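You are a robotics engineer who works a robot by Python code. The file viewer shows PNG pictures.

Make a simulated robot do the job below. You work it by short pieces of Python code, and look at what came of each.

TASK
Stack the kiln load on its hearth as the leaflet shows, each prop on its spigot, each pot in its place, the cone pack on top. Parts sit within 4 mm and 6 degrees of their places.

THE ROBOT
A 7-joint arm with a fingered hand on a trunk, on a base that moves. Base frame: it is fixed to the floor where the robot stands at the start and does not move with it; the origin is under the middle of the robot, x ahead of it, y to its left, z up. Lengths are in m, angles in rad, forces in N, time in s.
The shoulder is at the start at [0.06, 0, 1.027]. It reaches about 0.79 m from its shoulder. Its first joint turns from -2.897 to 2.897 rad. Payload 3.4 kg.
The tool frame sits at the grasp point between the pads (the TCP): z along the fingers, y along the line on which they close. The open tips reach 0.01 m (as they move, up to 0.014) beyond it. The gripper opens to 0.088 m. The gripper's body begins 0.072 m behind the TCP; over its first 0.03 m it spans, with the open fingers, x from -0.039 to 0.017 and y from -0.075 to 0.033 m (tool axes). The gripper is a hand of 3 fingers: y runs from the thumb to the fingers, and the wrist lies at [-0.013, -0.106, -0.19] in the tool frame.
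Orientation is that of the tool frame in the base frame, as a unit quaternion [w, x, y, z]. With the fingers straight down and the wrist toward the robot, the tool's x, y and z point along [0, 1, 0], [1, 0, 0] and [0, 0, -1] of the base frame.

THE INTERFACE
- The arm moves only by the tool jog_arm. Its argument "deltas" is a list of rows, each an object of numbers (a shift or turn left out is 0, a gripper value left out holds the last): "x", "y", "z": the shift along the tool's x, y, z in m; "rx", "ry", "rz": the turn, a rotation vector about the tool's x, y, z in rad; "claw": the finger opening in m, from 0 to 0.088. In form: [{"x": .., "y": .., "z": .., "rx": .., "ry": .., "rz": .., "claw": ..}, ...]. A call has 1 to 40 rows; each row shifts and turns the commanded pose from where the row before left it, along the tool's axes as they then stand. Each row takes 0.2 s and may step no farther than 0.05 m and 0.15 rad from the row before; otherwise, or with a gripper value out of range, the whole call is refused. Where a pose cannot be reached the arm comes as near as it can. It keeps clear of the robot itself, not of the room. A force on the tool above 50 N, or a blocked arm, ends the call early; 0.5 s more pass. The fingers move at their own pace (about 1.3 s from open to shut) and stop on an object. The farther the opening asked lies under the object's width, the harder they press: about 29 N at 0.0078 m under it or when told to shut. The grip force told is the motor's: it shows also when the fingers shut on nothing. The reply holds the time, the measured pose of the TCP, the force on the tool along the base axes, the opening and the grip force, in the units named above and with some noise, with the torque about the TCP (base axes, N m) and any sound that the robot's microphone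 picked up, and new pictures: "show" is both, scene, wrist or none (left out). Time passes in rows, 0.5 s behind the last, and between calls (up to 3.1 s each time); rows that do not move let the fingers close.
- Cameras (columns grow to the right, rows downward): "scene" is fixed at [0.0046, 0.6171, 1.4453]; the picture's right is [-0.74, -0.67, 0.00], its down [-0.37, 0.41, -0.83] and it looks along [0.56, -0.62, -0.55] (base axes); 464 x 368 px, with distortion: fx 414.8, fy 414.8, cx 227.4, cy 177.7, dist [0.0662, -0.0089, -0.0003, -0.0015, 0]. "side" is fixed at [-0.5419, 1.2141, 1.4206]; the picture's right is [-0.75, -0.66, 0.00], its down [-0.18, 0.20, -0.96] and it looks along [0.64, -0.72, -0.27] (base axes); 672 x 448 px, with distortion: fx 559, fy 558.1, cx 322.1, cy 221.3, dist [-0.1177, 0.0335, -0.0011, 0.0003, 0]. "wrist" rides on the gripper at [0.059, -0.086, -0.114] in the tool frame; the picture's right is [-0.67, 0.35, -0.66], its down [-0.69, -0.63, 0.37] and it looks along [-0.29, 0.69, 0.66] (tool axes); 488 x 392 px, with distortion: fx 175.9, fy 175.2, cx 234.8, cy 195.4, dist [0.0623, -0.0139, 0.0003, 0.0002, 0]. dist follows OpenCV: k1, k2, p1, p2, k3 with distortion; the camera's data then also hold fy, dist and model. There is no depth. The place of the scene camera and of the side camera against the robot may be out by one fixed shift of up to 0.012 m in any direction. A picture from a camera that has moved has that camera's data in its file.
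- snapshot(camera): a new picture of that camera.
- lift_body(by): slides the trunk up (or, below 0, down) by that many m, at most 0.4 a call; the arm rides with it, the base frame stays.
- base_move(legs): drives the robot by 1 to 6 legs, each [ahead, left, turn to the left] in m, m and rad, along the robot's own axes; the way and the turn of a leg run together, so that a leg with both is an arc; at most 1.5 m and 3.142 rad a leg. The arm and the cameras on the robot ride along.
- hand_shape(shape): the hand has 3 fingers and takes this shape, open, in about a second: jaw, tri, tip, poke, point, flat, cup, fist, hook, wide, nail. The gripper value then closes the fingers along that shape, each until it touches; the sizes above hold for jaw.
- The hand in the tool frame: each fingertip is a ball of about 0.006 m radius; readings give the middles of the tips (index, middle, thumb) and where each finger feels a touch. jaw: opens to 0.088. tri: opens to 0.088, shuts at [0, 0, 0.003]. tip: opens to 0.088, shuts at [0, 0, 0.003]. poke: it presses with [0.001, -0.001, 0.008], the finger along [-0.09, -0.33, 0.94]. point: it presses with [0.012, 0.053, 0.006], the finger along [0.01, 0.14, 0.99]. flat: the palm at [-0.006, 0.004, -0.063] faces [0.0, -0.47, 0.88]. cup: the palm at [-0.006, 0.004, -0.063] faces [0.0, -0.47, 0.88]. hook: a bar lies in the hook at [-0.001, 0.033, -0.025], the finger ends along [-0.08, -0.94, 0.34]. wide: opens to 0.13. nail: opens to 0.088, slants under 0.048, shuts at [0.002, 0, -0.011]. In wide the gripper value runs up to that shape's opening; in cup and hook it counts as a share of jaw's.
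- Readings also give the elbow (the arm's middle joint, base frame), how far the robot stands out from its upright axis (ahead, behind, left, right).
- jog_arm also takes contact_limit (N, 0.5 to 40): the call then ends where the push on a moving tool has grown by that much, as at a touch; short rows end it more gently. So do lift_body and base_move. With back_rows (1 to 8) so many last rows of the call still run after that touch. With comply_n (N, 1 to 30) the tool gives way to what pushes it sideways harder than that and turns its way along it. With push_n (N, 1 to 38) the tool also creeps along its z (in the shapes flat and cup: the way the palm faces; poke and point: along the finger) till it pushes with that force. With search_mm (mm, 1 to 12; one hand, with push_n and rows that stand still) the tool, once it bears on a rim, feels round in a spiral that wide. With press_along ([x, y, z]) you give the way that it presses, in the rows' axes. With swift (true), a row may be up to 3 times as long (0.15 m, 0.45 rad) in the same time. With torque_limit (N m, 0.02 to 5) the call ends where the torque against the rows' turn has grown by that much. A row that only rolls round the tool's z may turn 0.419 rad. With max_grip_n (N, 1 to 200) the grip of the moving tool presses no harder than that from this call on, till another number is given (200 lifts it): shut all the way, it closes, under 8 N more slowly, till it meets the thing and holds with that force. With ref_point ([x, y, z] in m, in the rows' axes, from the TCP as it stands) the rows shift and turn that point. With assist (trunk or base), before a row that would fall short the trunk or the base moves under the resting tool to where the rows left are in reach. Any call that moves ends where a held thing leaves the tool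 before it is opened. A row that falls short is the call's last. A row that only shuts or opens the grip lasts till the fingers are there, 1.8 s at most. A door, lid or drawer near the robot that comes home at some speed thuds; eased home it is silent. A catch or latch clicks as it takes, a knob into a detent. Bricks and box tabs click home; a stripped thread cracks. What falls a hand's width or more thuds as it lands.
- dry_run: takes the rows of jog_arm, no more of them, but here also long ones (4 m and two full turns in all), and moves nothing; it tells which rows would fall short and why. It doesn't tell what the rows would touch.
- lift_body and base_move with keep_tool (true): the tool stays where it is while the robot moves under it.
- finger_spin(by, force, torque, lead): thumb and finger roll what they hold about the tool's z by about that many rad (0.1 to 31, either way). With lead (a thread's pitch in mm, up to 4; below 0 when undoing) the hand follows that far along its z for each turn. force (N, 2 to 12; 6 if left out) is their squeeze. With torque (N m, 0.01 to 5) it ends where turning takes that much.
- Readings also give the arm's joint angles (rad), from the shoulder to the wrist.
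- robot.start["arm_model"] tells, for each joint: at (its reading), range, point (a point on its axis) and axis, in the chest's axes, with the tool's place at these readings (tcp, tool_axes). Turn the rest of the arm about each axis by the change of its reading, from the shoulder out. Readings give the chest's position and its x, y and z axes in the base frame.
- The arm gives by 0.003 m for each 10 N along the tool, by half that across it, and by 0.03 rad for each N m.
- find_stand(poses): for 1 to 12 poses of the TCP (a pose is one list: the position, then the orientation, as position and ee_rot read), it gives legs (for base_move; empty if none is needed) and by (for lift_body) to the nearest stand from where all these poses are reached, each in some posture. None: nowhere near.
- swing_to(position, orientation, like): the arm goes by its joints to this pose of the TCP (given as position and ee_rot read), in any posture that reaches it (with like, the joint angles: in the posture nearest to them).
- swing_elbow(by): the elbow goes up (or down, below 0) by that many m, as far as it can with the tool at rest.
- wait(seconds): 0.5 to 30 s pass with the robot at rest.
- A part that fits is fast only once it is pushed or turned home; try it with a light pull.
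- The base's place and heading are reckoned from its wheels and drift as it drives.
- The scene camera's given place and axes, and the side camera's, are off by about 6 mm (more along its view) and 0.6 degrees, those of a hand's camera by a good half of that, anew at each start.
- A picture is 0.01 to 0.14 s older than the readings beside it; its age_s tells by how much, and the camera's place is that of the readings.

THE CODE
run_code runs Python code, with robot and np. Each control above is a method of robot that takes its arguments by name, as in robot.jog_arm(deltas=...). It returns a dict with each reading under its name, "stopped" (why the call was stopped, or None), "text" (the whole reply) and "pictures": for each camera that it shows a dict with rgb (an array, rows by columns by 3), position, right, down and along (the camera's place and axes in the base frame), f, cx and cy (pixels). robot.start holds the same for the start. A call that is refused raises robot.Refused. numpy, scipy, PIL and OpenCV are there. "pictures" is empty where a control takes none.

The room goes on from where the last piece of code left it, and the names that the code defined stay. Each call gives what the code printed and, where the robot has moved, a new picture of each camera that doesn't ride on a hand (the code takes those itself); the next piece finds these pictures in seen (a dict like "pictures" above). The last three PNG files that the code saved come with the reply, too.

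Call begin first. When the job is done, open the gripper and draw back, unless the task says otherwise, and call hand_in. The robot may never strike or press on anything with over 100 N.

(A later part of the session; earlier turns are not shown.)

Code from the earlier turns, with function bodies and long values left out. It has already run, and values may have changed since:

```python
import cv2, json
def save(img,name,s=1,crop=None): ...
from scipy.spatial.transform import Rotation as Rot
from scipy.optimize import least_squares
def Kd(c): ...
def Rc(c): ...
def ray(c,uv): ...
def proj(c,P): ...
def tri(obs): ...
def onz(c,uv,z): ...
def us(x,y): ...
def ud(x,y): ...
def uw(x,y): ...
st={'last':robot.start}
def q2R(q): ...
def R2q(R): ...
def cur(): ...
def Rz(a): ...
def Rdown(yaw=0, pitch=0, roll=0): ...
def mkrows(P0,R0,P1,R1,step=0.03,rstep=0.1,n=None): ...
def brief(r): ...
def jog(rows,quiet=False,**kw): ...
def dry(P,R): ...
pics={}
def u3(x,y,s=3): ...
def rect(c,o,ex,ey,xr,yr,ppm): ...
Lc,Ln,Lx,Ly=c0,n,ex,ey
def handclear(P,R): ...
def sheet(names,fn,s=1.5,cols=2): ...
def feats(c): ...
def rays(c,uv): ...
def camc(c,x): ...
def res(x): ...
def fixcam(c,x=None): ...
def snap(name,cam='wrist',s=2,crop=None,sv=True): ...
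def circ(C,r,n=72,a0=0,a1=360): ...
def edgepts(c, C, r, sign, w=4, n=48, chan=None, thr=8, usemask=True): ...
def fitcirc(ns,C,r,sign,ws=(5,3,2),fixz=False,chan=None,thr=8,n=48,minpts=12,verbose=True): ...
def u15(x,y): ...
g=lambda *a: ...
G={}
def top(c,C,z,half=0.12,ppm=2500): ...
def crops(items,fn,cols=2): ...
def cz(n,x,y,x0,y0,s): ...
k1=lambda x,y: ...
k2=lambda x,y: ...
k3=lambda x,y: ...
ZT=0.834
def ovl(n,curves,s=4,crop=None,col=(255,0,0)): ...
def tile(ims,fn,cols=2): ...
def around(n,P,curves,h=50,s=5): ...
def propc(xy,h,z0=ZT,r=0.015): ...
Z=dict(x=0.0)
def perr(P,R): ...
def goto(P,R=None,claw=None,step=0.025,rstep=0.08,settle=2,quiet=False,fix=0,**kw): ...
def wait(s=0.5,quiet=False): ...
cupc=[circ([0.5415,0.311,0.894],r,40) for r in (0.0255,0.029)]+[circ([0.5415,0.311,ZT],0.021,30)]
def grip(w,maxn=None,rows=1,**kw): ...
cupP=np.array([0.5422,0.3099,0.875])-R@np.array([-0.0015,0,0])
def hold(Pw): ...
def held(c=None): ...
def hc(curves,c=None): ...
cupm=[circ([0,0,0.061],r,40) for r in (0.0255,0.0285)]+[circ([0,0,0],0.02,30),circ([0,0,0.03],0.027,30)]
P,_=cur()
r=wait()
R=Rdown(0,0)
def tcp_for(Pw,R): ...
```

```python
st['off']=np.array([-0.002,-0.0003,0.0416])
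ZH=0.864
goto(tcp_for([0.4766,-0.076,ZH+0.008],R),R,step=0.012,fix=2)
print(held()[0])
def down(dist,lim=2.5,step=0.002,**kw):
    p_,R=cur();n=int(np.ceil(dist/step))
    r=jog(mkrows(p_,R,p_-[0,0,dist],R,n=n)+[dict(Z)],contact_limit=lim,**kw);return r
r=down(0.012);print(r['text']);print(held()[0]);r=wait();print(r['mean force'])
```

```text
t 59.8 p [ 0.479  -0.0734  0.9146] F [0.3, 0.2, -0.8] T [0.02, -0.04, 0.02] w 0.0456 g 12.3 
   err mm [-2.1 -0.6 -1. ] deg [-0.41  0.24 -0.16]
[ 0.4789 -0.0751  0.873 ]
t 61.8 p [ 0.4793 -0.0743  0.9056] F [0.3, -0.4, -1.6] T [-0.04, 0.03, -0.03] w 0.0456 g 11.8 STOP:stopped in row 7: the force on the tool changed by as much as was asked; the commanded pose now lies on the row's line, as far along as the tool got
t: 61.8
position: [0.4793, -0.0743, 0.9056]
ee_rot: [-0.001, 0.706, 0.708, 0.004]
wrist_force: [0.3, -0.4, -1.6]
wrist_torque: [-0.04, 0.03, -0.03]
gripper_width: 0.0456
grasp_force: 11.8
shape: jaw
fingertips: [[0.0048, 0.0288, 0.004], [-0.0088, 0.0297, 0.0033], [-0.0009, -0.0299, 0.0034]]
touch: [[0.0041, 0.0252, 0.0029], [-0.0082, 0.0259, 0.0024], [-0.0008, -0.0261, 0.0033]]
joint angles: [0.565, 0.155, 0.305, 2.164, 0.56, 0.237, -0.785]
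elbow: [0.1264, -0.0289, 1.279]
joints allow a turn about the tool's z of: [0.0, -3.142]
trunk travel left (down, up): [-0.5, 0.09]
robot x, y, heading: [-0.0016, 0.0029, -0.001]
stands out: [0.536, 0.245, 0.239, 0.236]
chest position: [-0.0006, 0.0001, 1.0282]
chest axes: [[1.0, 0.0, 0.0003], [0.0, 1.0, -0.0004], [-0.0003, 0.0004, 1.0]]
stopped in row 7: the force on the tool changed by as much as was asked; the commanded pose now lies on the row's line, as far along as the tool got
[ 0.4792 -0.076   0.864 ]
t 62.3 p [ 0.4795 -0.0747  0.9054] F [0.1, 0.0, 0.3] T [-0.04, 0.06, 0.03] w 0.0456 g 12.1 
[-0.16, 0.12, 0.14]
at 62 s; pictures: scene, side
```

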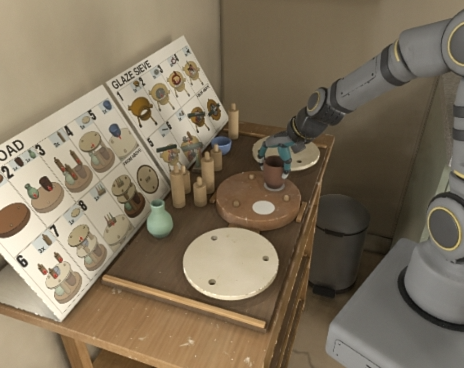

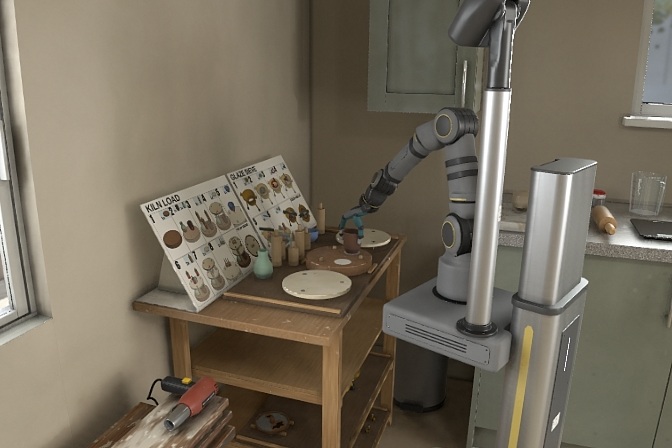

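```python
def nudge(dP,drot=None,n=1,settle=4,quiet=True,**kw):
    p_,R=cur();R1=R if drot is None else Rot.from_rotvec(np.radians(drot)).as_matrix()@R
    return jog(mkrows(p_,R,p_+np.array(dP,float),R1,n=n)+[dict(Z) for _ in range(settle)],quiet=quiet,**kw)
def servo(P,R=None,it=4,tol=0.0005,atol=0.35,gain=0.8,verbose=True,**kw):
    R=st['R'] if R is None else R
    wait(0.5,True)
    for i in range(it+1):
        e,a=perr(P,R)
        if verbose>1: print('  e',np.round(e*1000,1),np.round(a,2))
        if (np.abs(e).max()<tol and np.linalg.norm(a)<atol) or i==it: break
        if np.linalg.norm(e)>0.012: raise RuntimeError('far')
        r=nudge(e*gain,a*gain if np.linalg.norm(a)>atol else None,**kw)
        if r['stopped']: break
    if verbose: print('servo',i,'p',cur()[0],'err',np.round(e*1000,1),np.round(a,2))
nudge([0,0,0.003])
servo(tcp_for([0.4766,-0.076,ZH+0.003],R),R,verbose=2)
print(held()[0])
```

```text
e [-2.6  0.3  1.2] [-0.41  0.24 -0.16]
  e [-0.7 -0.6 -0.7] [ 0.08 -0.08 -0.16]
  e [-0.4 -1.  -0.2] [ 0.08 -0.08 -0.16]
  e [0.6 0.2 0.8] [ 0.08 -0.08 -0.16]
  e [ 0.8  0.2 -0.2] [ 0.08 -0.08 -0.16]
servo 4 p [ 0.4761 -0.0742  0.9088] err [ 0.8  0.2 -0.2] [ 0.08 -0.08 -0.16]
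[ 0.4757 -0.0763  0.8672]
at 68 s; pictures: scene, side
```

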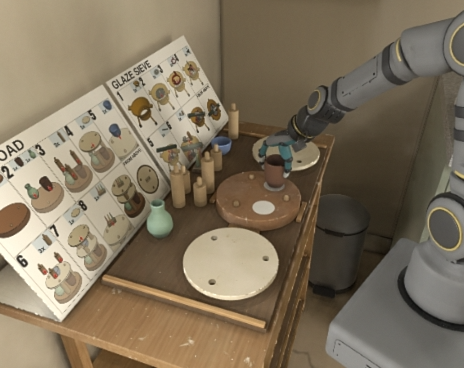

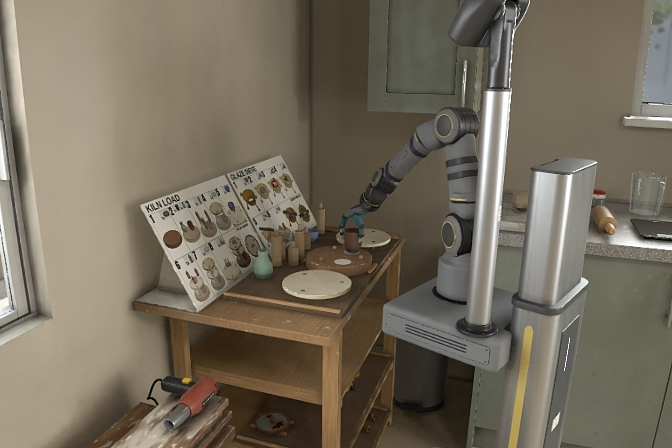

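```python
r=down(0.005,step=0.001);r=wait();print(held()[0],r['mean force'])
snap('e4',sv=False)
grip(0.06,rows=1);grip(0.082,rows=1)
snap('e5',sv=False)
P,_=cur()
goto(P+[0,0,0.075],step=0.015,settle=3);wait()
snap('e6',sv=False)
goto([0.46,-0.11,0.99],Rdown(20,0),settle=3);wait();snap('e7',sv=False)
cupw=[cu+[0.4766,-0.076,ZH] for cu in cupm]+[circ(G['pR'][:3],0.025)]
tile([around(n,[0.4766,-0.076,0.89],cupw,50,5) for n in('e4','e5','e6','e7')],'k2.png',2)
```

```text
t 70.2 p [ 0.4768 -0.0743  0.9058] F [-0.1, 0.5, 1.1] T [-0.02, 0.02, -0.01] w 0.0454 g 12.2 STOP:stopped in row 6: the force on the tool changed by as much as was asked; the commanded pose now lies on the row's line, as far along as the tool got
t 70.7 p [ 0.4766 -0.0741  0.9058] F [0.9, -0.3, 0.9] T [0.02, 0.0, 0.0] w 0.0454 g 12.1 
[ 0.4762 -0.0762  0.8642] [-0.1, 0.8, 0.65]
t 72.0 p [ 0.4764 -0.0739  0.9056] F [-0.5, 1.0, 0.1] T [0.03, -0.02, 0.02] w 0.0623 g 0.2 
t 73.0 p [ 0.4764 -0.0739  0.9056] F [0.2, -0.7, -0.2] T [-0.02, -0.02, 0.0] w 0.0813 g 0.1 
t 74.7 p [ 0.4763 -0.075   0.9811] F [0.5, 0.9, 0.3] T [0.01, 0.02, 0.03] w 0.0813 g 0.1 
   err mm [ 0.1  1.1 -0.5] deg [ 0.08 -0.08 -0.16]
t 75.2 p [ 0.4764 -0.0749  0.9811] F [-0.2, 0.0, -0.2] T [0.03, 0.0, 0.01] w 0.0813 g 0.0 
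t 76.9 p [ 0.4618 -0.1087  0.9889] F [0.8, 0.7, 0.1] T [0.04, 0.01, 0.0] w 0.0813 g 0.1 
   err mm [-1.8 -1.3  1.1] deg [0.07 0.09 0.21]
t 77.4 p [ 0.4618 -0.1087  0.9889] F [-0.1, -0.2, -0.7] T [-0.03, 0.02, -0.01] w 0.0813 g 0.1
at 77 s; pictures: scene, side, k2.png
```

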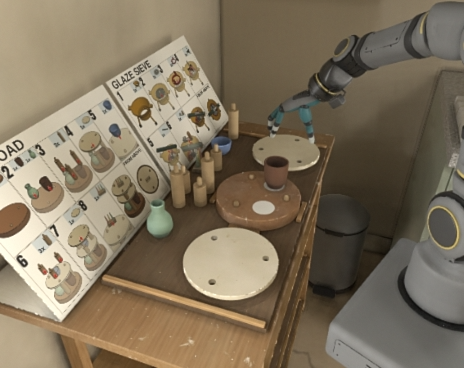

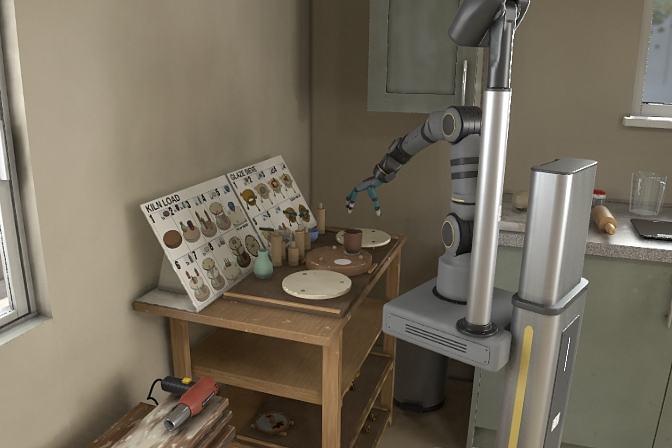

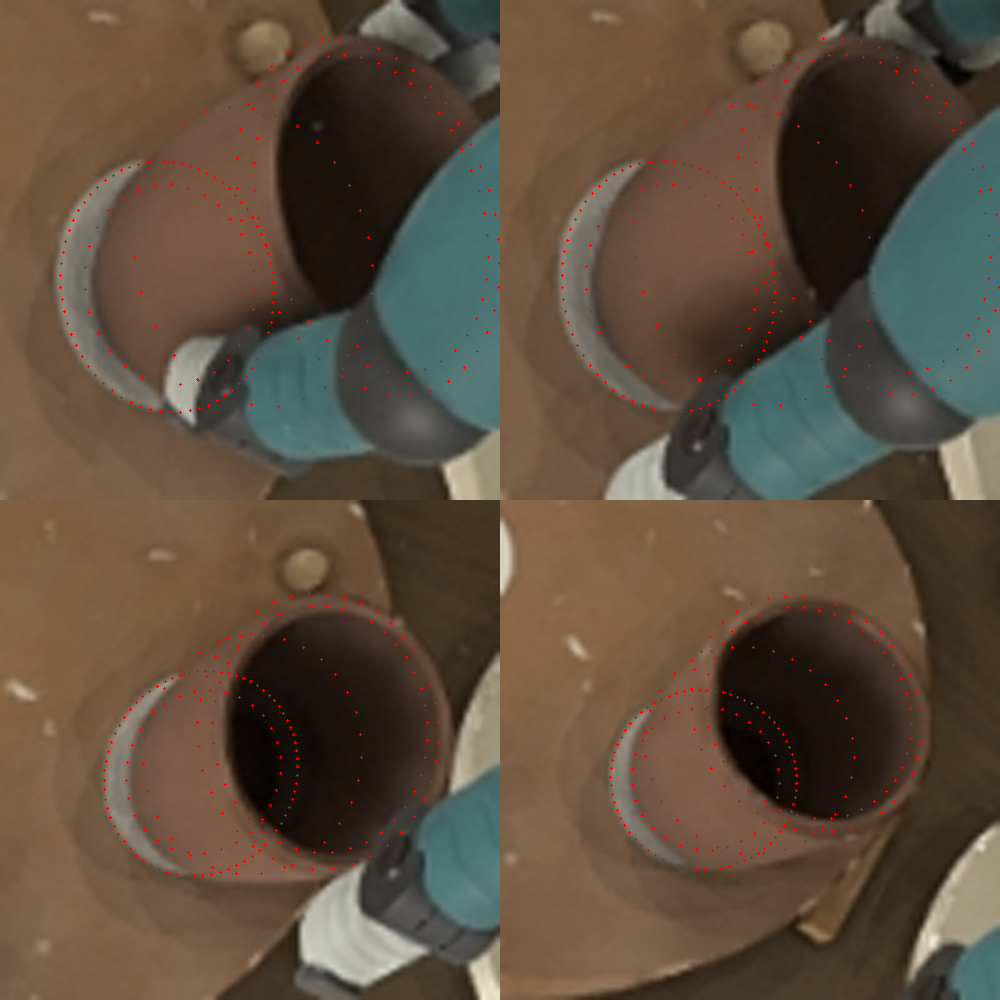

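```python
goto([0.50,0.10,1.0],Rdown(20,0),settle=3);wait(quiet=True);snap('f0',sv=False)
goto([0.54,0.19,0.97],Rdown(-25,0),settle=3,claw=0.06);wait(quiet=True);snap('f1',sv=False)
goto([0.575,0.185,0.96],Rdown(-25,0),settle=3);wait(quiet=True);snap('f2',sv=False)
x=fitcirc(['a1','a2','a3','c7','c8','c9','d0','f0','f1','f2'],[0.5795,0.199,0.91],0.0108,1,ws=(1.5,1.5),thr=3,n=24)
vasem=[circ([0,0,z],r,36) for z,r in[(0.076,0.0138),(0.076,0.0108),(0,0.016),(0.025,0.028),(0.062,0.0125)]]
tile([around(n,[0.5795,0.199,0.875],[cu+[0.5797,0.1988,ZT] for cu in vasem],40,6) for n in('f0','f1','f2','d0','a1','c8')],'k2.png',3)
```

```text
t 80.7 p [0.4962 0.0985 1.0002] F [1.1, 0.0, 0.0] T [0.01, 0.03, -0.01] w 0.0813 g 0.0 
   err mm [ 3.8  1.5 -0.2] deg [-0.32 -0.06 -0.2 ]
t 83.8 p [0.5419 0.1921 0.9703] F [-0.1, 0.7, -0.1] T [0.0, 0.01, 0.01] w 0.061 g 0.0 
   err mm [-1.9 -2.1 -0.3] deg [ 0.32 -0.07  0.32]
t 85.4 p [0.5764 0.1841 0.9592] F [-0.3, -0.3, -0.1] T [0.02, -0.03, -0.01] w 0.061 g 0.2 
   err mm [-1.4  0.9  0.8] deg [-0.32  0.07 -0.25]
[0.5796 0.1999 0.9111 0.0108] med res mm 0.52 [('a1', 24), ('a2', 24), ('a3', 24), ('c7', 24), ('c8', 24), ('c9', 24), ('f0', 24), ('f1', 24), ('f2', 24)]
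at 86 s; pictures: scene, side, k2.png
```

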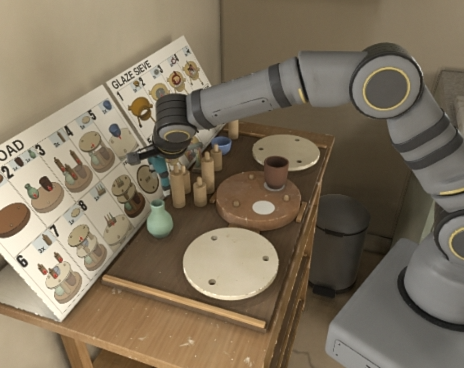

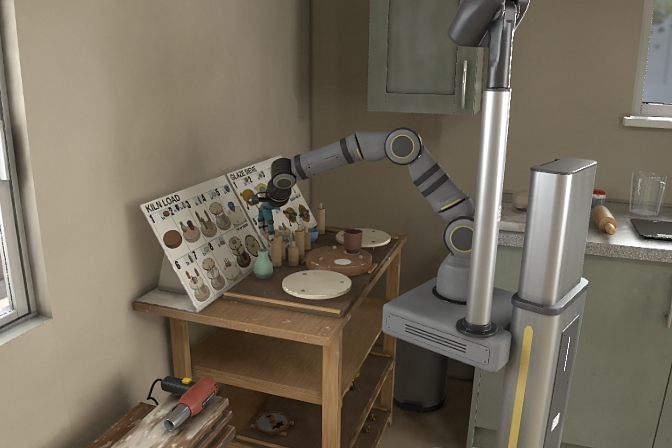

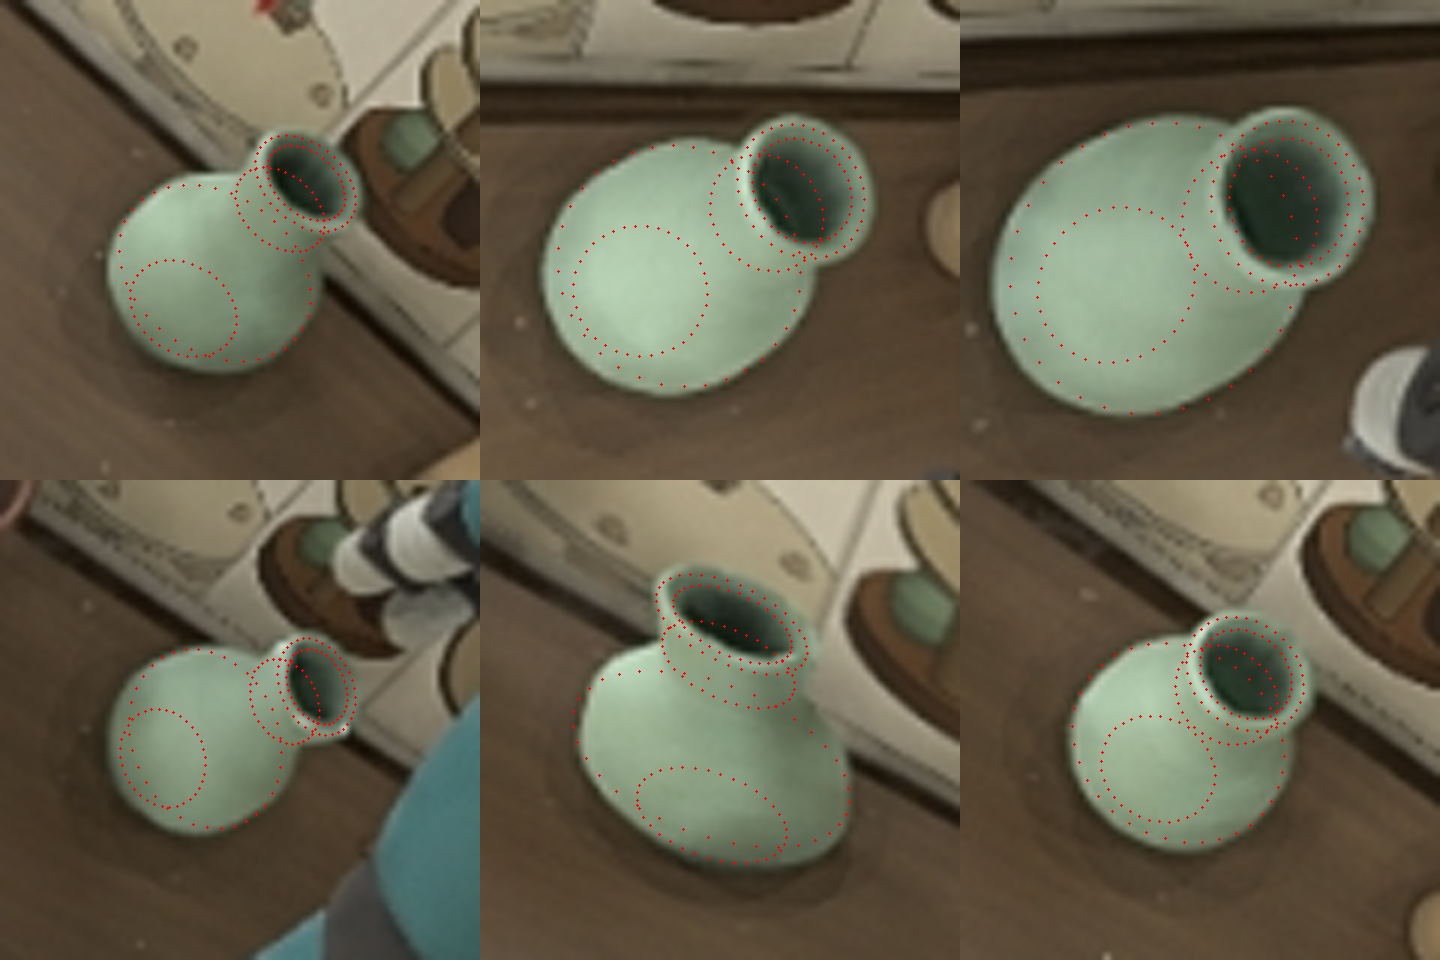

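```python
R=Rdown(-15,0);V=np.array([0.5797,0.1987,ZT])
gp=np.array([V[0],V[1],0.9035])-R@np.array([-0.002,0,0])
goto(gp+[0,0,0.03],R,claw=0.05,settle=4,quiet=True)
goto(gp,R,step=0.01,contact_limit=4,settle=3,quiet=True);servo(gp,R,it=2,tol=0.0007)
snap('g0',sv=False)
r=grip(0.0,10,rows=2);print(r['fingertips'],r.get('touch'))
hold(V);snap('g1',sv=False)
nudge([0,0,0.015],n=3);r=wait();print(r['mean force'],r['fingertips'],r.get('touch'));snap('g2',sv=False)
tile([around(n,held(pics[n])[0]+[0,0,0.04],hc(vasem,pics[n]),50,5) for n in('g0','g1','g2')],'k2.png',3)
```

```text
servo 2 p [0.5799 0.2013 0.9047] err [ 0.3 -0.7 -1.2] [ 0.11  0.23 -0.3 ]
t 94.1 p [0.5799 0.2013 0.9044] F [-0.4, 0.5, 0.5] T [0.0, -0.02, 0.0] w 0.0196 g 10.5 
[[0.0048, 0.0139, 0.0029], [-0.0084, 0.0165, 0.0033], [0.0003, -0.0186, 0.0022]] [[0.003, 0.0117, 0.003], [-0.0083, 0.0129, 0.0031], [0.0004, -0.0145, 0.0021]]
offset in tool [-0.0025  0.0002  0.0704]
t 96.1 p [0.58   0.2009 0.9205] F [0.1, 0.9, -1.3] T [0.0, -0.02, 0.03] w 0.0196 g 10.0 
[-0.36, 0.06, -0.61] [[0.0048, 0.0139, 0.0029], [-0.0084, 0.0165, 0.0033], [0.0003, -0.0186, 0.0022]] [[0.0024, 0.0108, 0.0034], [-0.0087, 0.0122, 0.0029], [0.0002, -0.0133, 0.002]]
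at 96 s; pictures: scene, side, k2.png
```

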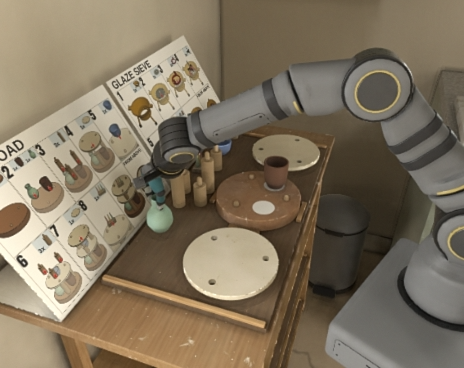

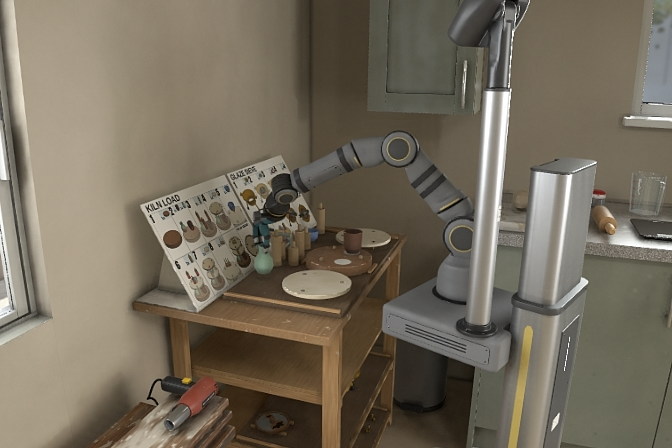

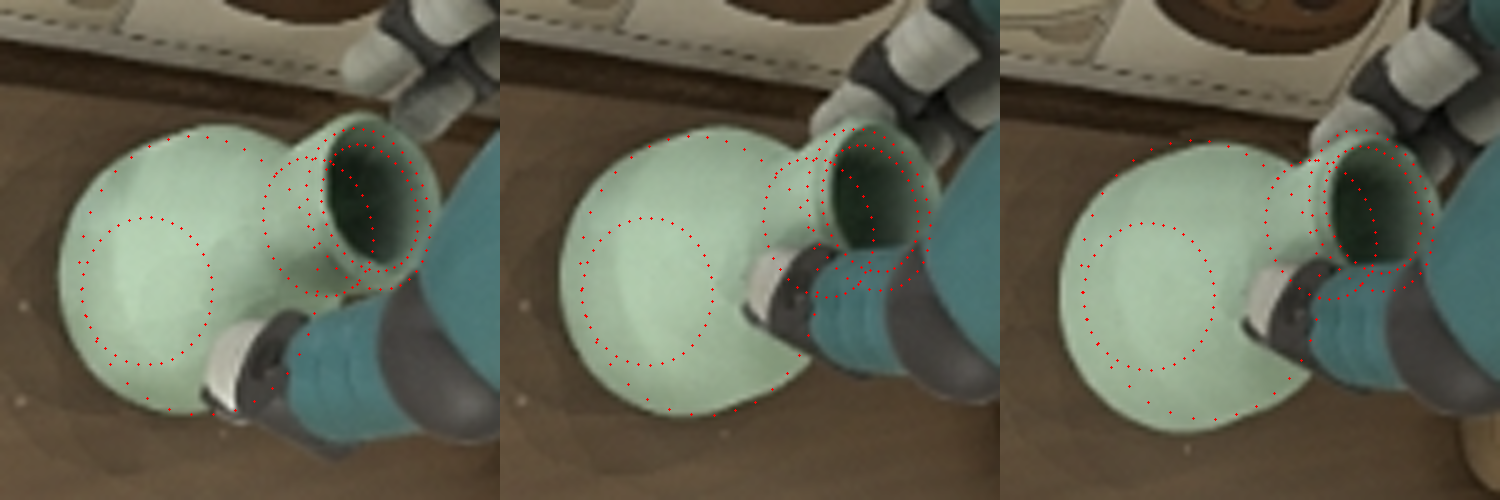

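```python
st['off']=np.array([-0.0025,-0.0016,0.0704])
P,_=cur()
goto(P+[-0.015,0,0.07],R,step=0.015,quiet=True)
goto([0.47,0.12,0.99],Rdown(-20,0),step=0.02,quiet=True)
R=Rdown(-20,0);tp=tcp_for([0.4423,0.0107,ZH+0.03],R)
goto(tp,R,step=0.02,settle=4);snap('g3',sv=False)
tp=tcp_for([0.4423,0.0107,ZH+0.005],R)
goto(tp,R,step=0.01,settle=4);servo(tp,R,tol=0.0007,it=3);snap('g4',sv=False)
tile([around(n,held(pics[n])[0]+[0,0,0.04],hc(vasem,pics[n])+[circ(G['pL'][:3],0.025)],50,5) for n in('g2','g3','g4')],'k2.png',3)
```

```text
t 101.9 p [0.4455 0.0125 0.9653] F [0.4, 0.0, -1.2] T [0.02, 0.0, -0.01] w 0.0197 g 10.2 
   err mm [-0.8  0.  -0.9] deg [-0.03 -0.16  0.36]
t 103.4 p [0.4457 0.0128 0.9397] F [0.2, -1.1, -0.1] T [0.02, 0.01, -0.02] w 0.0197 g 10.4 
   err mm [-1.  -0.3 -0.3] deg [-0.03 -0.16 -0.05]
servo 3 p [0.4444 0.0121 0.9401] err [ 0.3  0.4 -0.7] [-0.03 -0.16 -0.05]
at 107 s; pictures: scene, side, k2.png
```

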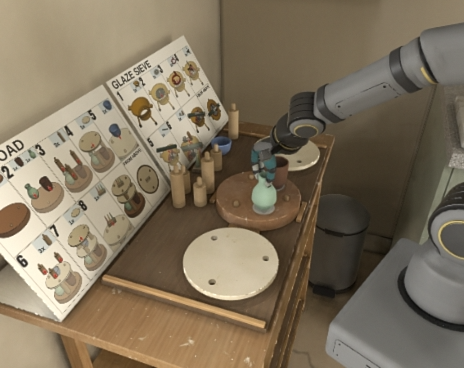

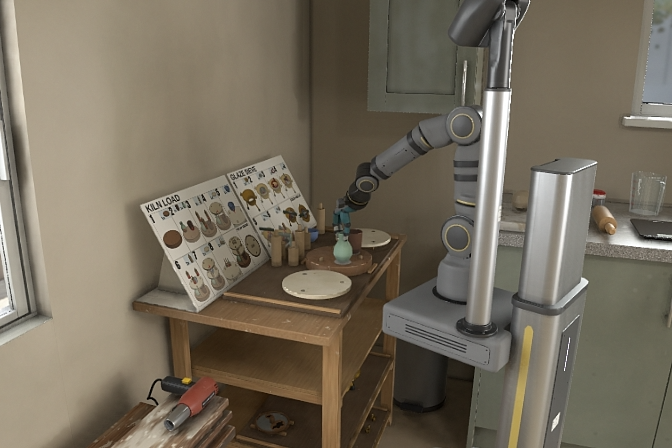

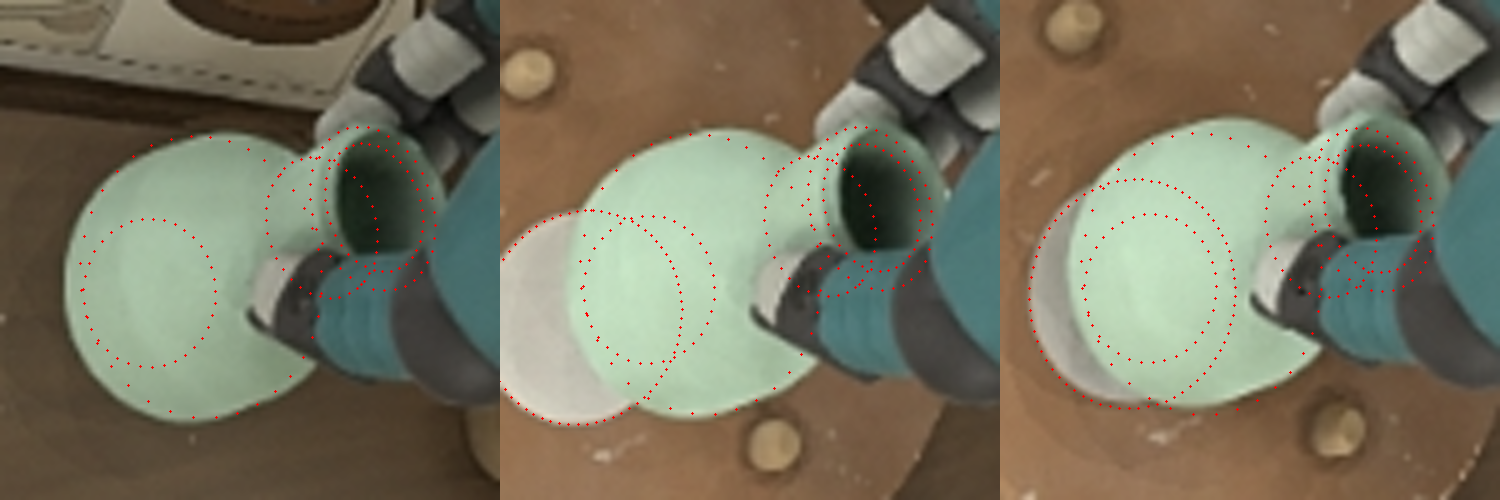

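```python
for i in range(3): snap('g5%d'%i,sv=False)
for n in ['g1','g2','g3','g4','g50','g51','g52']:
    c=pics[n];P,R_=c['tool'];print(n,c['position'],R_.T@(c['position']-P),Rot.from_matrix(R_.T@Rc(c)).as_rotvec(),proj(c,held(c)[0]+[0,0,0.04]),c['age_s'])
crops([(n,150,180,100,100,5) for n in ['g1','g2','g3','g4','g50','g52']],'k2.png',3)
for i in range(3): r=wait();print(r['fingertips'],r.get('touch'))
```

```text
g1 [0.5131 0.2816 1.02  ] [ 0.0606 -0.0845 -0.116 ] [-0.7281  0.824   2.2889] [[209.1149 241.2254]] 0.105
g2 [0.5116 0.2796 1.0343] [ 0.0587 -0.0856 -0.1142] [-0.7258  0.8236  2.2868] [[209.4811 238.8607]] 0.109
g3 [0.387  0.0984 1.0813] [ 0.0601 -0.0851 -0.1157] [-0.7295  0.818   2.29  ] [[209.094  239.6968]] 0.114
g4 [0.3865 0.098  1.0572] [ 0.0609 -0.0841 -0.1168] [-0.7299  0.82    2.2868] [[208.3473 241.6665]] 0.098
g50 [0.3865 0.098  1.0572] [ 0.0609 -0.0841 -0.1168] [-0.7299  0.82    2.2868] [[208.3473 241.6665]] 0.098
g51 [0.3865 0.098  1.0572] [ 0.0609 -0.0841 -0.1168] [-0.7299  0.82    2.2868] [[208.3473 241.6665]] 0.098
g52 [0.3865 0.098  1.0572] [ 0.0609 -0.0841 -0.1168] [-0.7299  0.82    2.2868] [[208.3473 241.6665]] 0.098
t 107.7 p [0.4444 0.0121 0.9402] F [-0.6, -0.1, -0.9] T [0.02, -0.01, 0.03] w 0.0172 g 9.8 
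[[0.0048, 0.0139, 0.0029], [-0.0089, 0.0151, 0.0035], [0.0013, -0.0179, 0.0031]] [[0.0043, 0.0109, 0.0027], [-0.0091, 0.012, 0.0026], [0.0001, -0.0142, 0.0032]]
t 108.2 p [0.4444 0.0121 0.9402] F [-0.3, -0.2, -1.1] T [-0.02, 0.02, -0.01] w 0.018 g 9.8 
[[0.0048, 0.0139, 0.0029], [-0.0089, 0.0151, 0.0035], [0.0013, -0.0179, 0.0031]] [[0.0046, 0.0104, 0.0026], [-0.0094, 0.0116, 0.0032], [0.0, -0.0141, 0.0027]]
t 108.7 p [0.4444 0.0121 0.9402] F [-0.6, -0.3, -0.5] T [0.0, 0.0, -0.01] w 0.0182 g 9.6 
[[0.0048, 0.0139, 0.0029], [-0.0087, 0.0152, 0.0033], [0.0001, -0.0179, 0.0034]] [[0.0034, 0.0106, 0.0031], [-0.0092, 0.0116, 0.003], [0.0002, -0.0134, 0.0026]]
at 109 s; pictures: scene, side, k2.png
```

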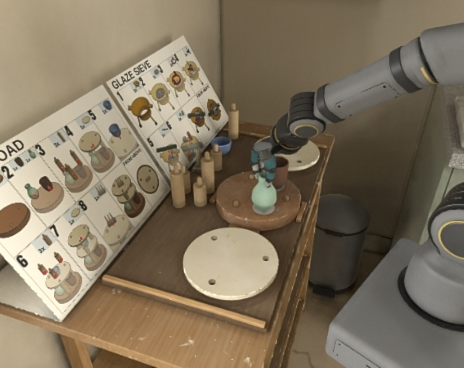

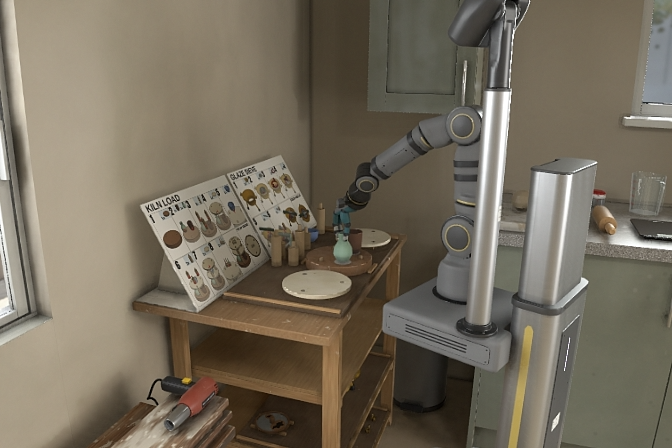

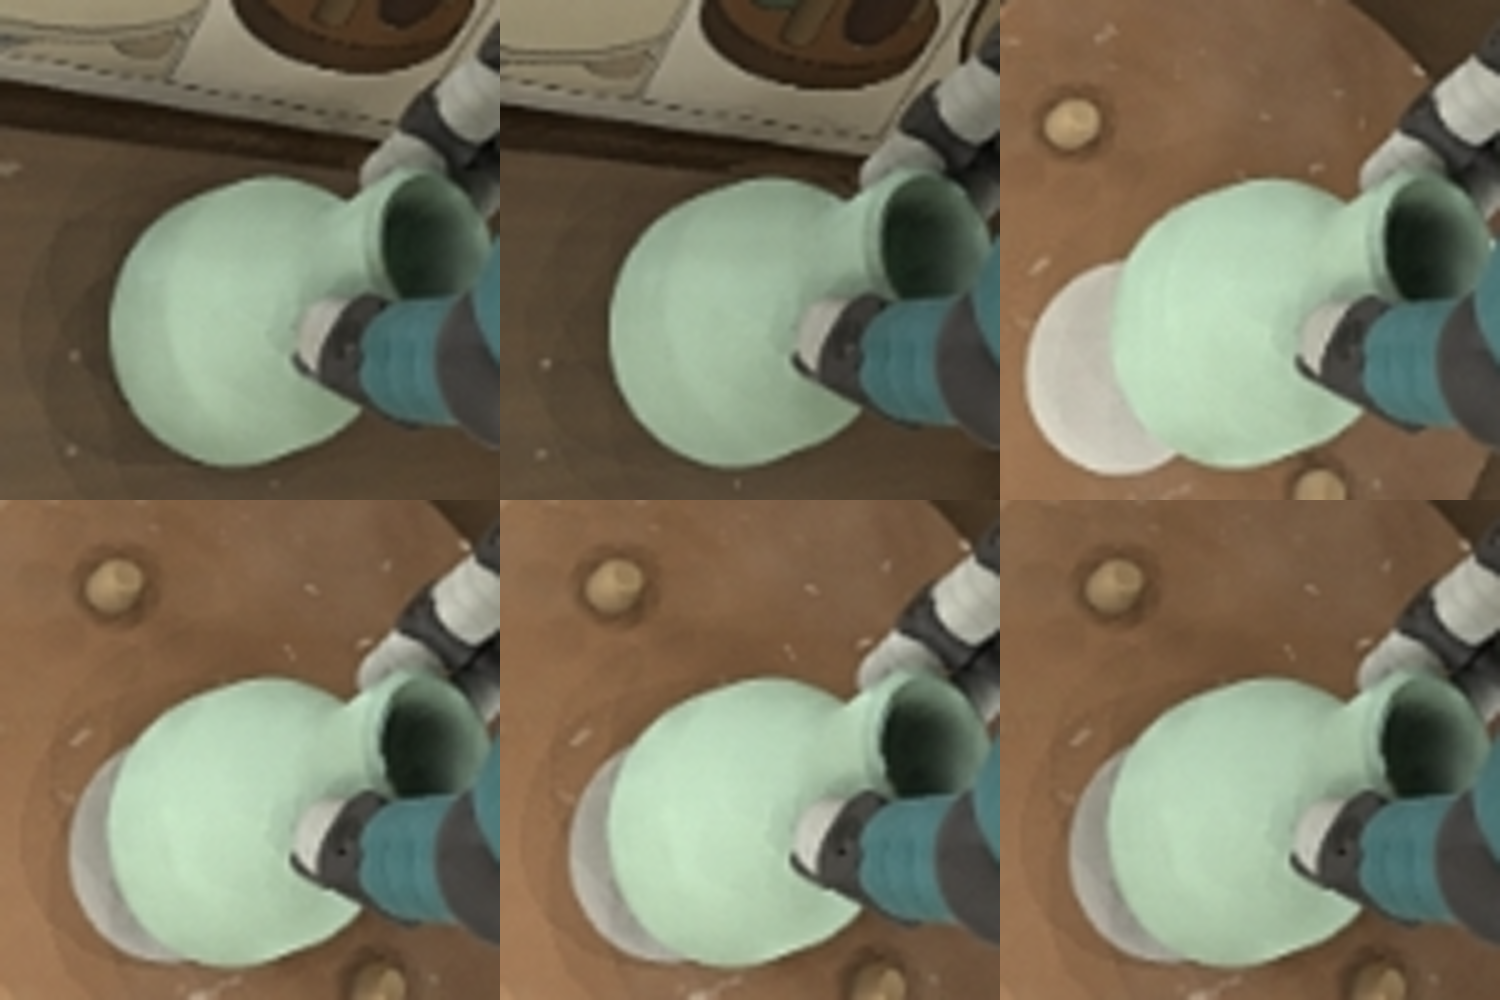

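```python
def campose(c,ref,P3=None):
    pass
ref=pics['g52']
def imshift(a,b,box):
    x0,y0,x1,y1=box
    A=cv2.cvtColor(a['rgb'],cv2.COLOR_RGB2GRAY).astype(np.float32)[y0:y1,x0:x1];B=cv2.cvtColor(b['rgb'],cv2.COLOR_RGB2GRAY).astype(np.float32)[y0:y1,x0:x1]
    Wm=np.eye(2,3,dtype=np.float32);cv2.findTransformECC(A,B,Wm,cv2.MOTION_TRANSLATION,(3,100,1e-6),None,3);return Wm[:,2]
SPL=np.array([0.4939,0.0453,0.867])
for i in range(7):
    r=jog([dict(z=-0.003),dict(Z),dict(z=0.003)]+[dict(Z)]*4,quiet=True)
    c=snap('t%d'%i,sv=False);P,R_=cur()
    print(P,R2q(R_)[0].__round__(3),'cam',c['position'],'pred px',(proj(c,SPL)-proj(ref,SPL))[0].round(2),'seen px',imshift(ref,c,(158,182,190,214)).round(2))
```

```text
[0.4446 0.0132 0.9404] -0.001 cam [0.3848 0.0992 1.0547] pred px [ 2.76 -1.17] seen px [ 0.97 -0.4 ]
[0.4439 0.0128 0.9393] -0.001 cam [0.3836 0.0985 1.0559] pred px [ 1.78 -1.93] seen px [ 0.75 -1.34]
[0.443  0.0136 0.9402] -0.001 cam [0.3834 0.0999 1.0575] pred px [ 2.12 -1.16] seen px [ 1.65 -0.54]
[0.443  0.0137 0.9405] -0.001 cam [0.3834 0.1    1.0579] pred px [ 2.05 -1.  ] seen px [ 1.59 -0.19]
[0.4435 0.0133 0.9408] -0.001 cam [0.3839 0.0995 1.057 ] pred px [ 1.89 -1.12] seen px [ 1.42 -0.22]
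[0.4455 0.0127 0.9434] -0.001 cam [0.3865 0.0978 1.0574] pred px [-0.22  0.04] seen px [-0.24  0.4 ]
[0.444  0.014  0.9402] -0.001 cam [0.3851 0.0989 1.0573] pred px [ 1.17 -0.89] seen px [0.76 0.08]
at 119 s; pictures: scene, side
```

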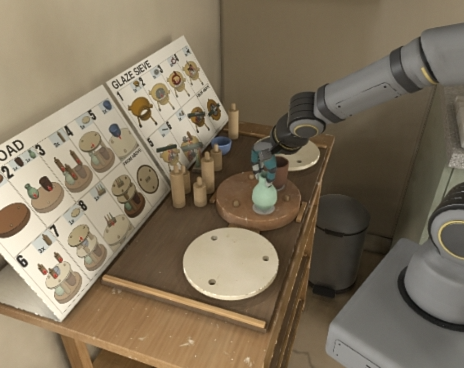

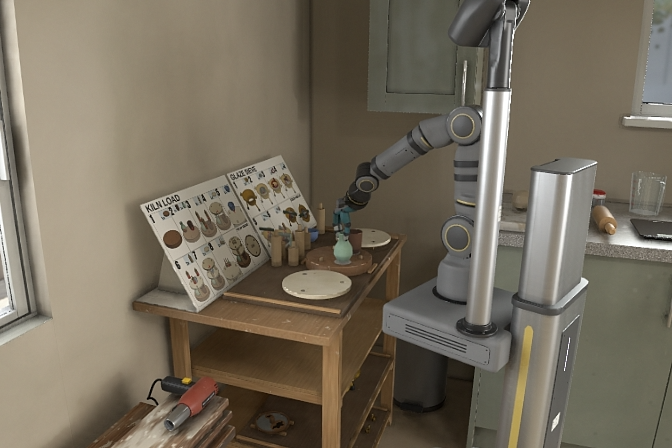

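```python
CT=[];CR=[]
for n,c in pics.items():
    if 'tool' in c and 'raw' in c and n[0] in 'defgt':
        P,R_=c['tool'];CT.append(R_.T@(c['position']-P));CR.append(R_.T@Rc(c))
CAMp=np.mean(CT,0);CAMR=Rot.from_matrix(np.array(CR)).mean().as_matrix();print(CAMp,np.std(CT,0),len(CT))
def toolcam(c):
    R_=Rc(c)@CAMR.T;return c['position']-R_@CAMp,R_
def both(c):
    a=toolcam(c);return (a[0]+c['tool'][0])/2,a[1]
print(toolcam(pics['t6'])[0],cur()[0],tp)
e=tp-both(pics['t6'])[0];e[2]=0;print(e)
nudge(e)
r=down(0.010,step=0.001);r=wait();print(held()[0],r['mean force'])
snap('g6',sv=False);print(toolcam(pics['g6'])[0])
grip(0.035,rows=1);grip(0.05,rows=1)
P,_=cur()
goto(P+[0,0,0.06],R,step=0.012,settle=4);snap('g7',sv=False)
goto([0.46,-0.04,1.0],Rdown(25,0),settle=4);snap('g8',sv=False)
goto([0.50,0.0,1.01],Rdown(-45,-15),settle=4);snap('g9',sv=False)
vw=[cu+[0.4423,0.0107,ZH] for cu in vasem]+[circ(G['pL'][:3],0.025)]
tile([around(n,[0.4423,0.0107,0.9],vw,50,5) for n in('g7','g8','g9')]+[around(n,[0.4766,-0.076,0.89],cupw,50,5) for n in('g7','g8','g9')],'k2.png',3)
```

```text
[ 0.0603 -0.0854 -0.1155] [0.0006 0.0008 0.001 ] 29
[0.4441 0.0131 0.9414] [0.444  0.014  0.9402] [0.4447 0.0125 0.9394]
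[ 0.0006 -0.001   0.    ]
t 122.9 p [0.4453 0.0111 0.9331] F [-0.3, 0.3, 1.6] T [-0.04, -0.01, -0.01] w 0.0196 g 10.0 STOP:stopped in row 10: the force on the tool changed by as much as was asked; the commanded pose now lies on the row's line, as far along as the tool got
t 123.4 p [0.445  0.0126 0.9325] F [1.3, -0.2, 0.0] T [0.0, -0.01, 0.0] w 0.0196 g 10.1 
[0.4424 0.0108 0.8621] [-0.11, -0.07, 0.62]
[0.4441 0.0108 0.9331]
t 124.7 p [0.4447 0.0126 0.9323] F [0.0, 0.1, -0.1] T [0.0, 0.02, -0.05] w 0.034 g 0.0 
t 125.7 p [0.4447 0.0126 0.9323] F [-0.1, -0.4, 0.0] T [-0.02, 0.01, 0.02] w 0.0486 g 0.0 
t 127.6 p [0.4443 0.0126 0.9949] F [-0.5, 0.5, -0.3] T [0.01, 0.01, 0.01] w 0.0486 g 0.1 
   err mm [ 0.4  0.  -2.6] deg [-0.03 -0.16 -0.05]
t 130.5 p [ 0.4629 -0.0421  0.9977] F [-0.1, 0.1, 0.7] T [0.0, -0.02, -0.01] w 0.0486 g 0.1 
   err mm [-2.9  2.1  2.3] deg [0.16 0.04 0.09]
t 134.6 p [0.4983 0.0012 1.0105] F [0.2, 0.0, 0.1] T [0.02, 0.0, 0.01] w 0.0486 g 0.1 
   err mm [ 1.7 -1.2 -0.5] deg [ 0.03  0.4  -0.13]
at 135 s; pictures: scene, side, k2.png
```

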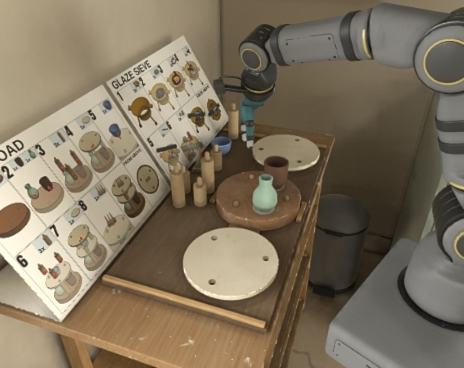

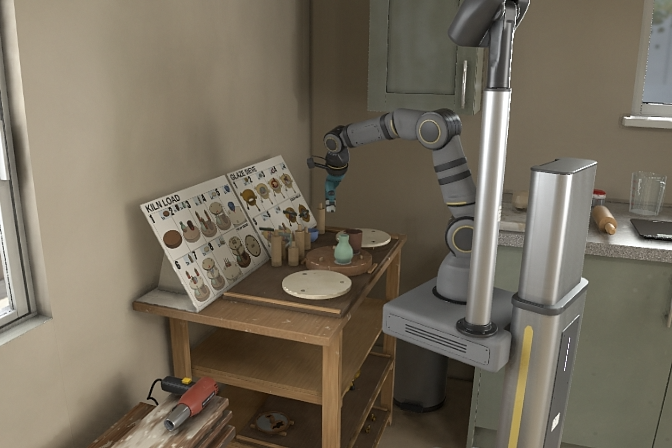

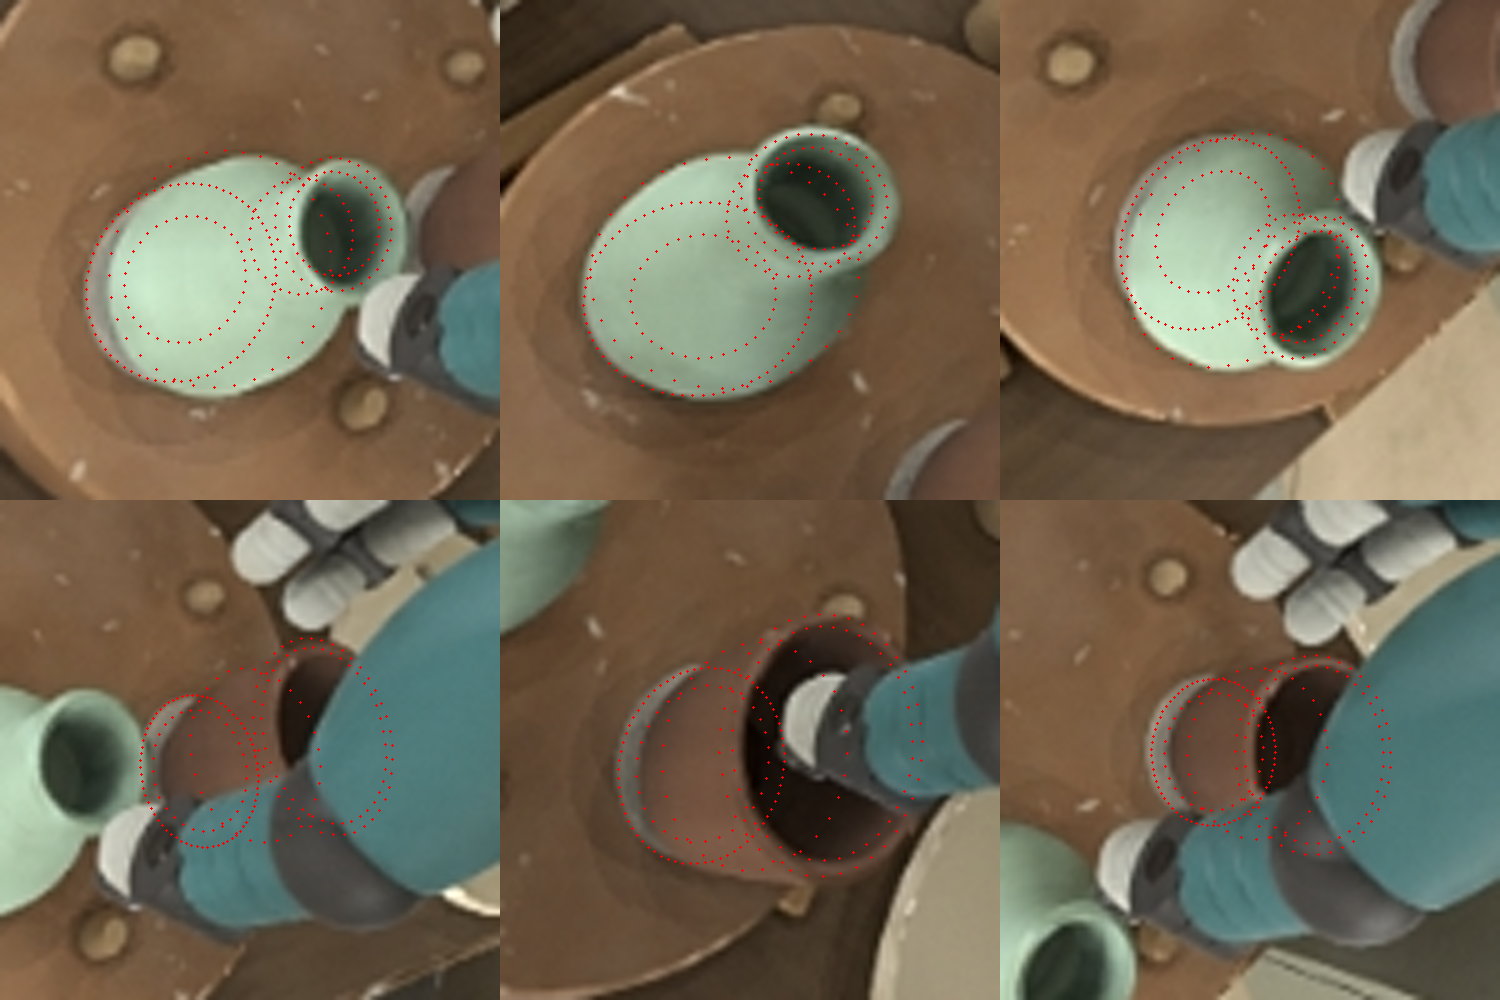

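```python
G['H']=fitcirc(['w0','a1','c3','c4','c5','c6','c8','c9'],[0.484,-0.0225,0.863],0.099,-1,ws=(3,2,2),n=120,chan=[1,0,-0.3],thr=4)
def localize(c,circles,sig=0.0012,verbose=False):
    # circles: list of (C,r,sign,chan,n,thr); refine camera translation only
    if 'p0' not in c: c['p0']=c['position'].copy()
    c['position']=c['p0'].copy()
    for w in (3,2,1.5):
        obs=[]
        for C,r_,sg,ch,n,thr in circles:
            e=edgepts(c,C,r_,sg,w,n,ch,thr)
            if len(e): obs.append((np.array(C),r_,rays(c,e)@Rc(c).T))
        if not obs: return
        def f(t):
            p_=c['p0']+t
            rr=np.concatenate([(np.linalg.norm((p_+v*((C[2]-p_[2])/v[:,2])[:,None])[:,:2]-C[:2],axis=1)-r_)/0.0005 for C,r_,v in obs])
            return np.r_[np.sign(rr)*np.sqrt(np.log1p(rr**2))*0.5,t/sig]
        o=least_squares(f,c['position']-c['p0'],x_scale=0.001);c['position']=c['p0']+o.x
    if verbose: print('loc',np.round(o.x*1000,1),[len(v) for _,_,v in obs],np.median(np.abs(o.fun)).round(2))
HC=[(G['H'][:3],G['H'][3],-1,[1,0,-0.3],120,4)]
PC=[(G[k][:3],0.025,-1,[0,0.3,0.7],36,8) for k in('pL','pR')]
for n in ['w0','a1','c3','c4','c5','c6','c8','c9']: localize(pics[n],HC+PC,verbose=True)
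G['H']=fitcirc(['w0','a1','c3','c4','c5','c6','c8','c9'],G['H'][:3],0.099,-1,ws=(2,2),n=120,chan=[1,0,-0.3],thr=4)
for k in('pL','pR'): fitcirc(['w0','a1','c3','c4','c5','c6','c8','c9'],G[k][:3],0.025,-1,ws=(2,2),chan=[0,0.3,0.7])
HC=[(G['H'][:3],G['H'][3],-1,[1,0,-0.3],120,4)]
for n in ['e6','e7','g7','g8','g9']: localize(pics[n],HC,verbose=True)
fitcirc(['g7','g8','g9'],[0.4423,0.0107,0.942],0.0105,1,ws=(2,1.5),thr=3,n=24)
fitcirc(['e6','e7','g8'],[0.4766,-0.076,0.926],0.0255,1,ws=(2,1.5),thr=3)
vasem=[circ([0,0,z],r,36) for z,r in[(0.078,0.0143),(0.078,0.0108),(0.025,0.028)]]
vw=[cu+[0.4423,0.0107,ZH] for cu in vasem]+[circ(G['pL'][:3],0.025),circ(G['H'][:3],G['H'][3],120)]
tile([around(n,[0.4423,0.0107,0.9],vw,50,5) for n in('g7','g8','g9')],'k2.png',3)
```

```text
[ 0.4843 -0.0225  0.8619  0.0995] med res mm 0.48 [('w0', 107), ('a1', 120), ('c3', 80), ('c4', 114), ('c5', 120), ('c6', 65), ('c8', 68), ('c9', 74)]
loc [-0.3 -0.  -0.1] [105, 36, 36] 0.2
loc [-0.  -0.4  0.4] [120, 36, 36] 0.17
loc [ 0.6  0.2 -0.4] [79, 16, 36] 0.17
loc [-0.8  0.9  1.7] [115, 36, 36] 0.19
loc [-0.3 -0.  -0.2] [120, 36, 36] 0.12
loc [ 0.2 -1.4  0.1] [65, 28, 9] 0.12
loc [ 0.5 -0.5 -0.8] [69, 33, 36] 0.17
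loc [-0.2  0.5  0.4] [73, 36, 27] 0.11
[ 0.4842 -0.0226  0.862   0.0995] med res mm 0.21 [('w0', 108), ('a1', 120), ('c3', 79), ('c4', 118), ('c5', 120), ('c6', 65), ('c8', 68), ('c9', 73)]
[0.4423 0.0107 0.864  0.025 ] med res mm 0.09 [('w0', 48), ('a1', 48), ('c3', 21), ('c4', 48), ('c5', 48), ('c6', 37), ('c8', 43), ('c9', 48)]
[ 0.4767 -0.0759  0.8642  0.025 ] med res mm 0.11 [('w0', 48), ('a1', 48), ('c3', 48), ('c4', 48), ('c5', 48), ('c6', 12), ('c8', 48), ('c9', 35)]
loc [-0.6  0.1  0.3] [100] 0.11
loc [ 0.3  0.5 -0.2] [115] 0.23
loc [0.6 0.1 0.2] [74] 0.15
loc [ 0.3 -1.1 -1. ] [97] 0.17
loc [-1.2 -1.6  0.4] [74] 0.17
[0.441  0.0098 0.9418 0.0107] med res mm 0.33 [('g7', 24), ('g8', 24)]
[ 0.4748 -0.0767  0.9303  0.025 ] med res mm 0.27 [('e6', 34), ('e7', 47), ('g8', 14)]
at 135 s; pictures: k2.png
```

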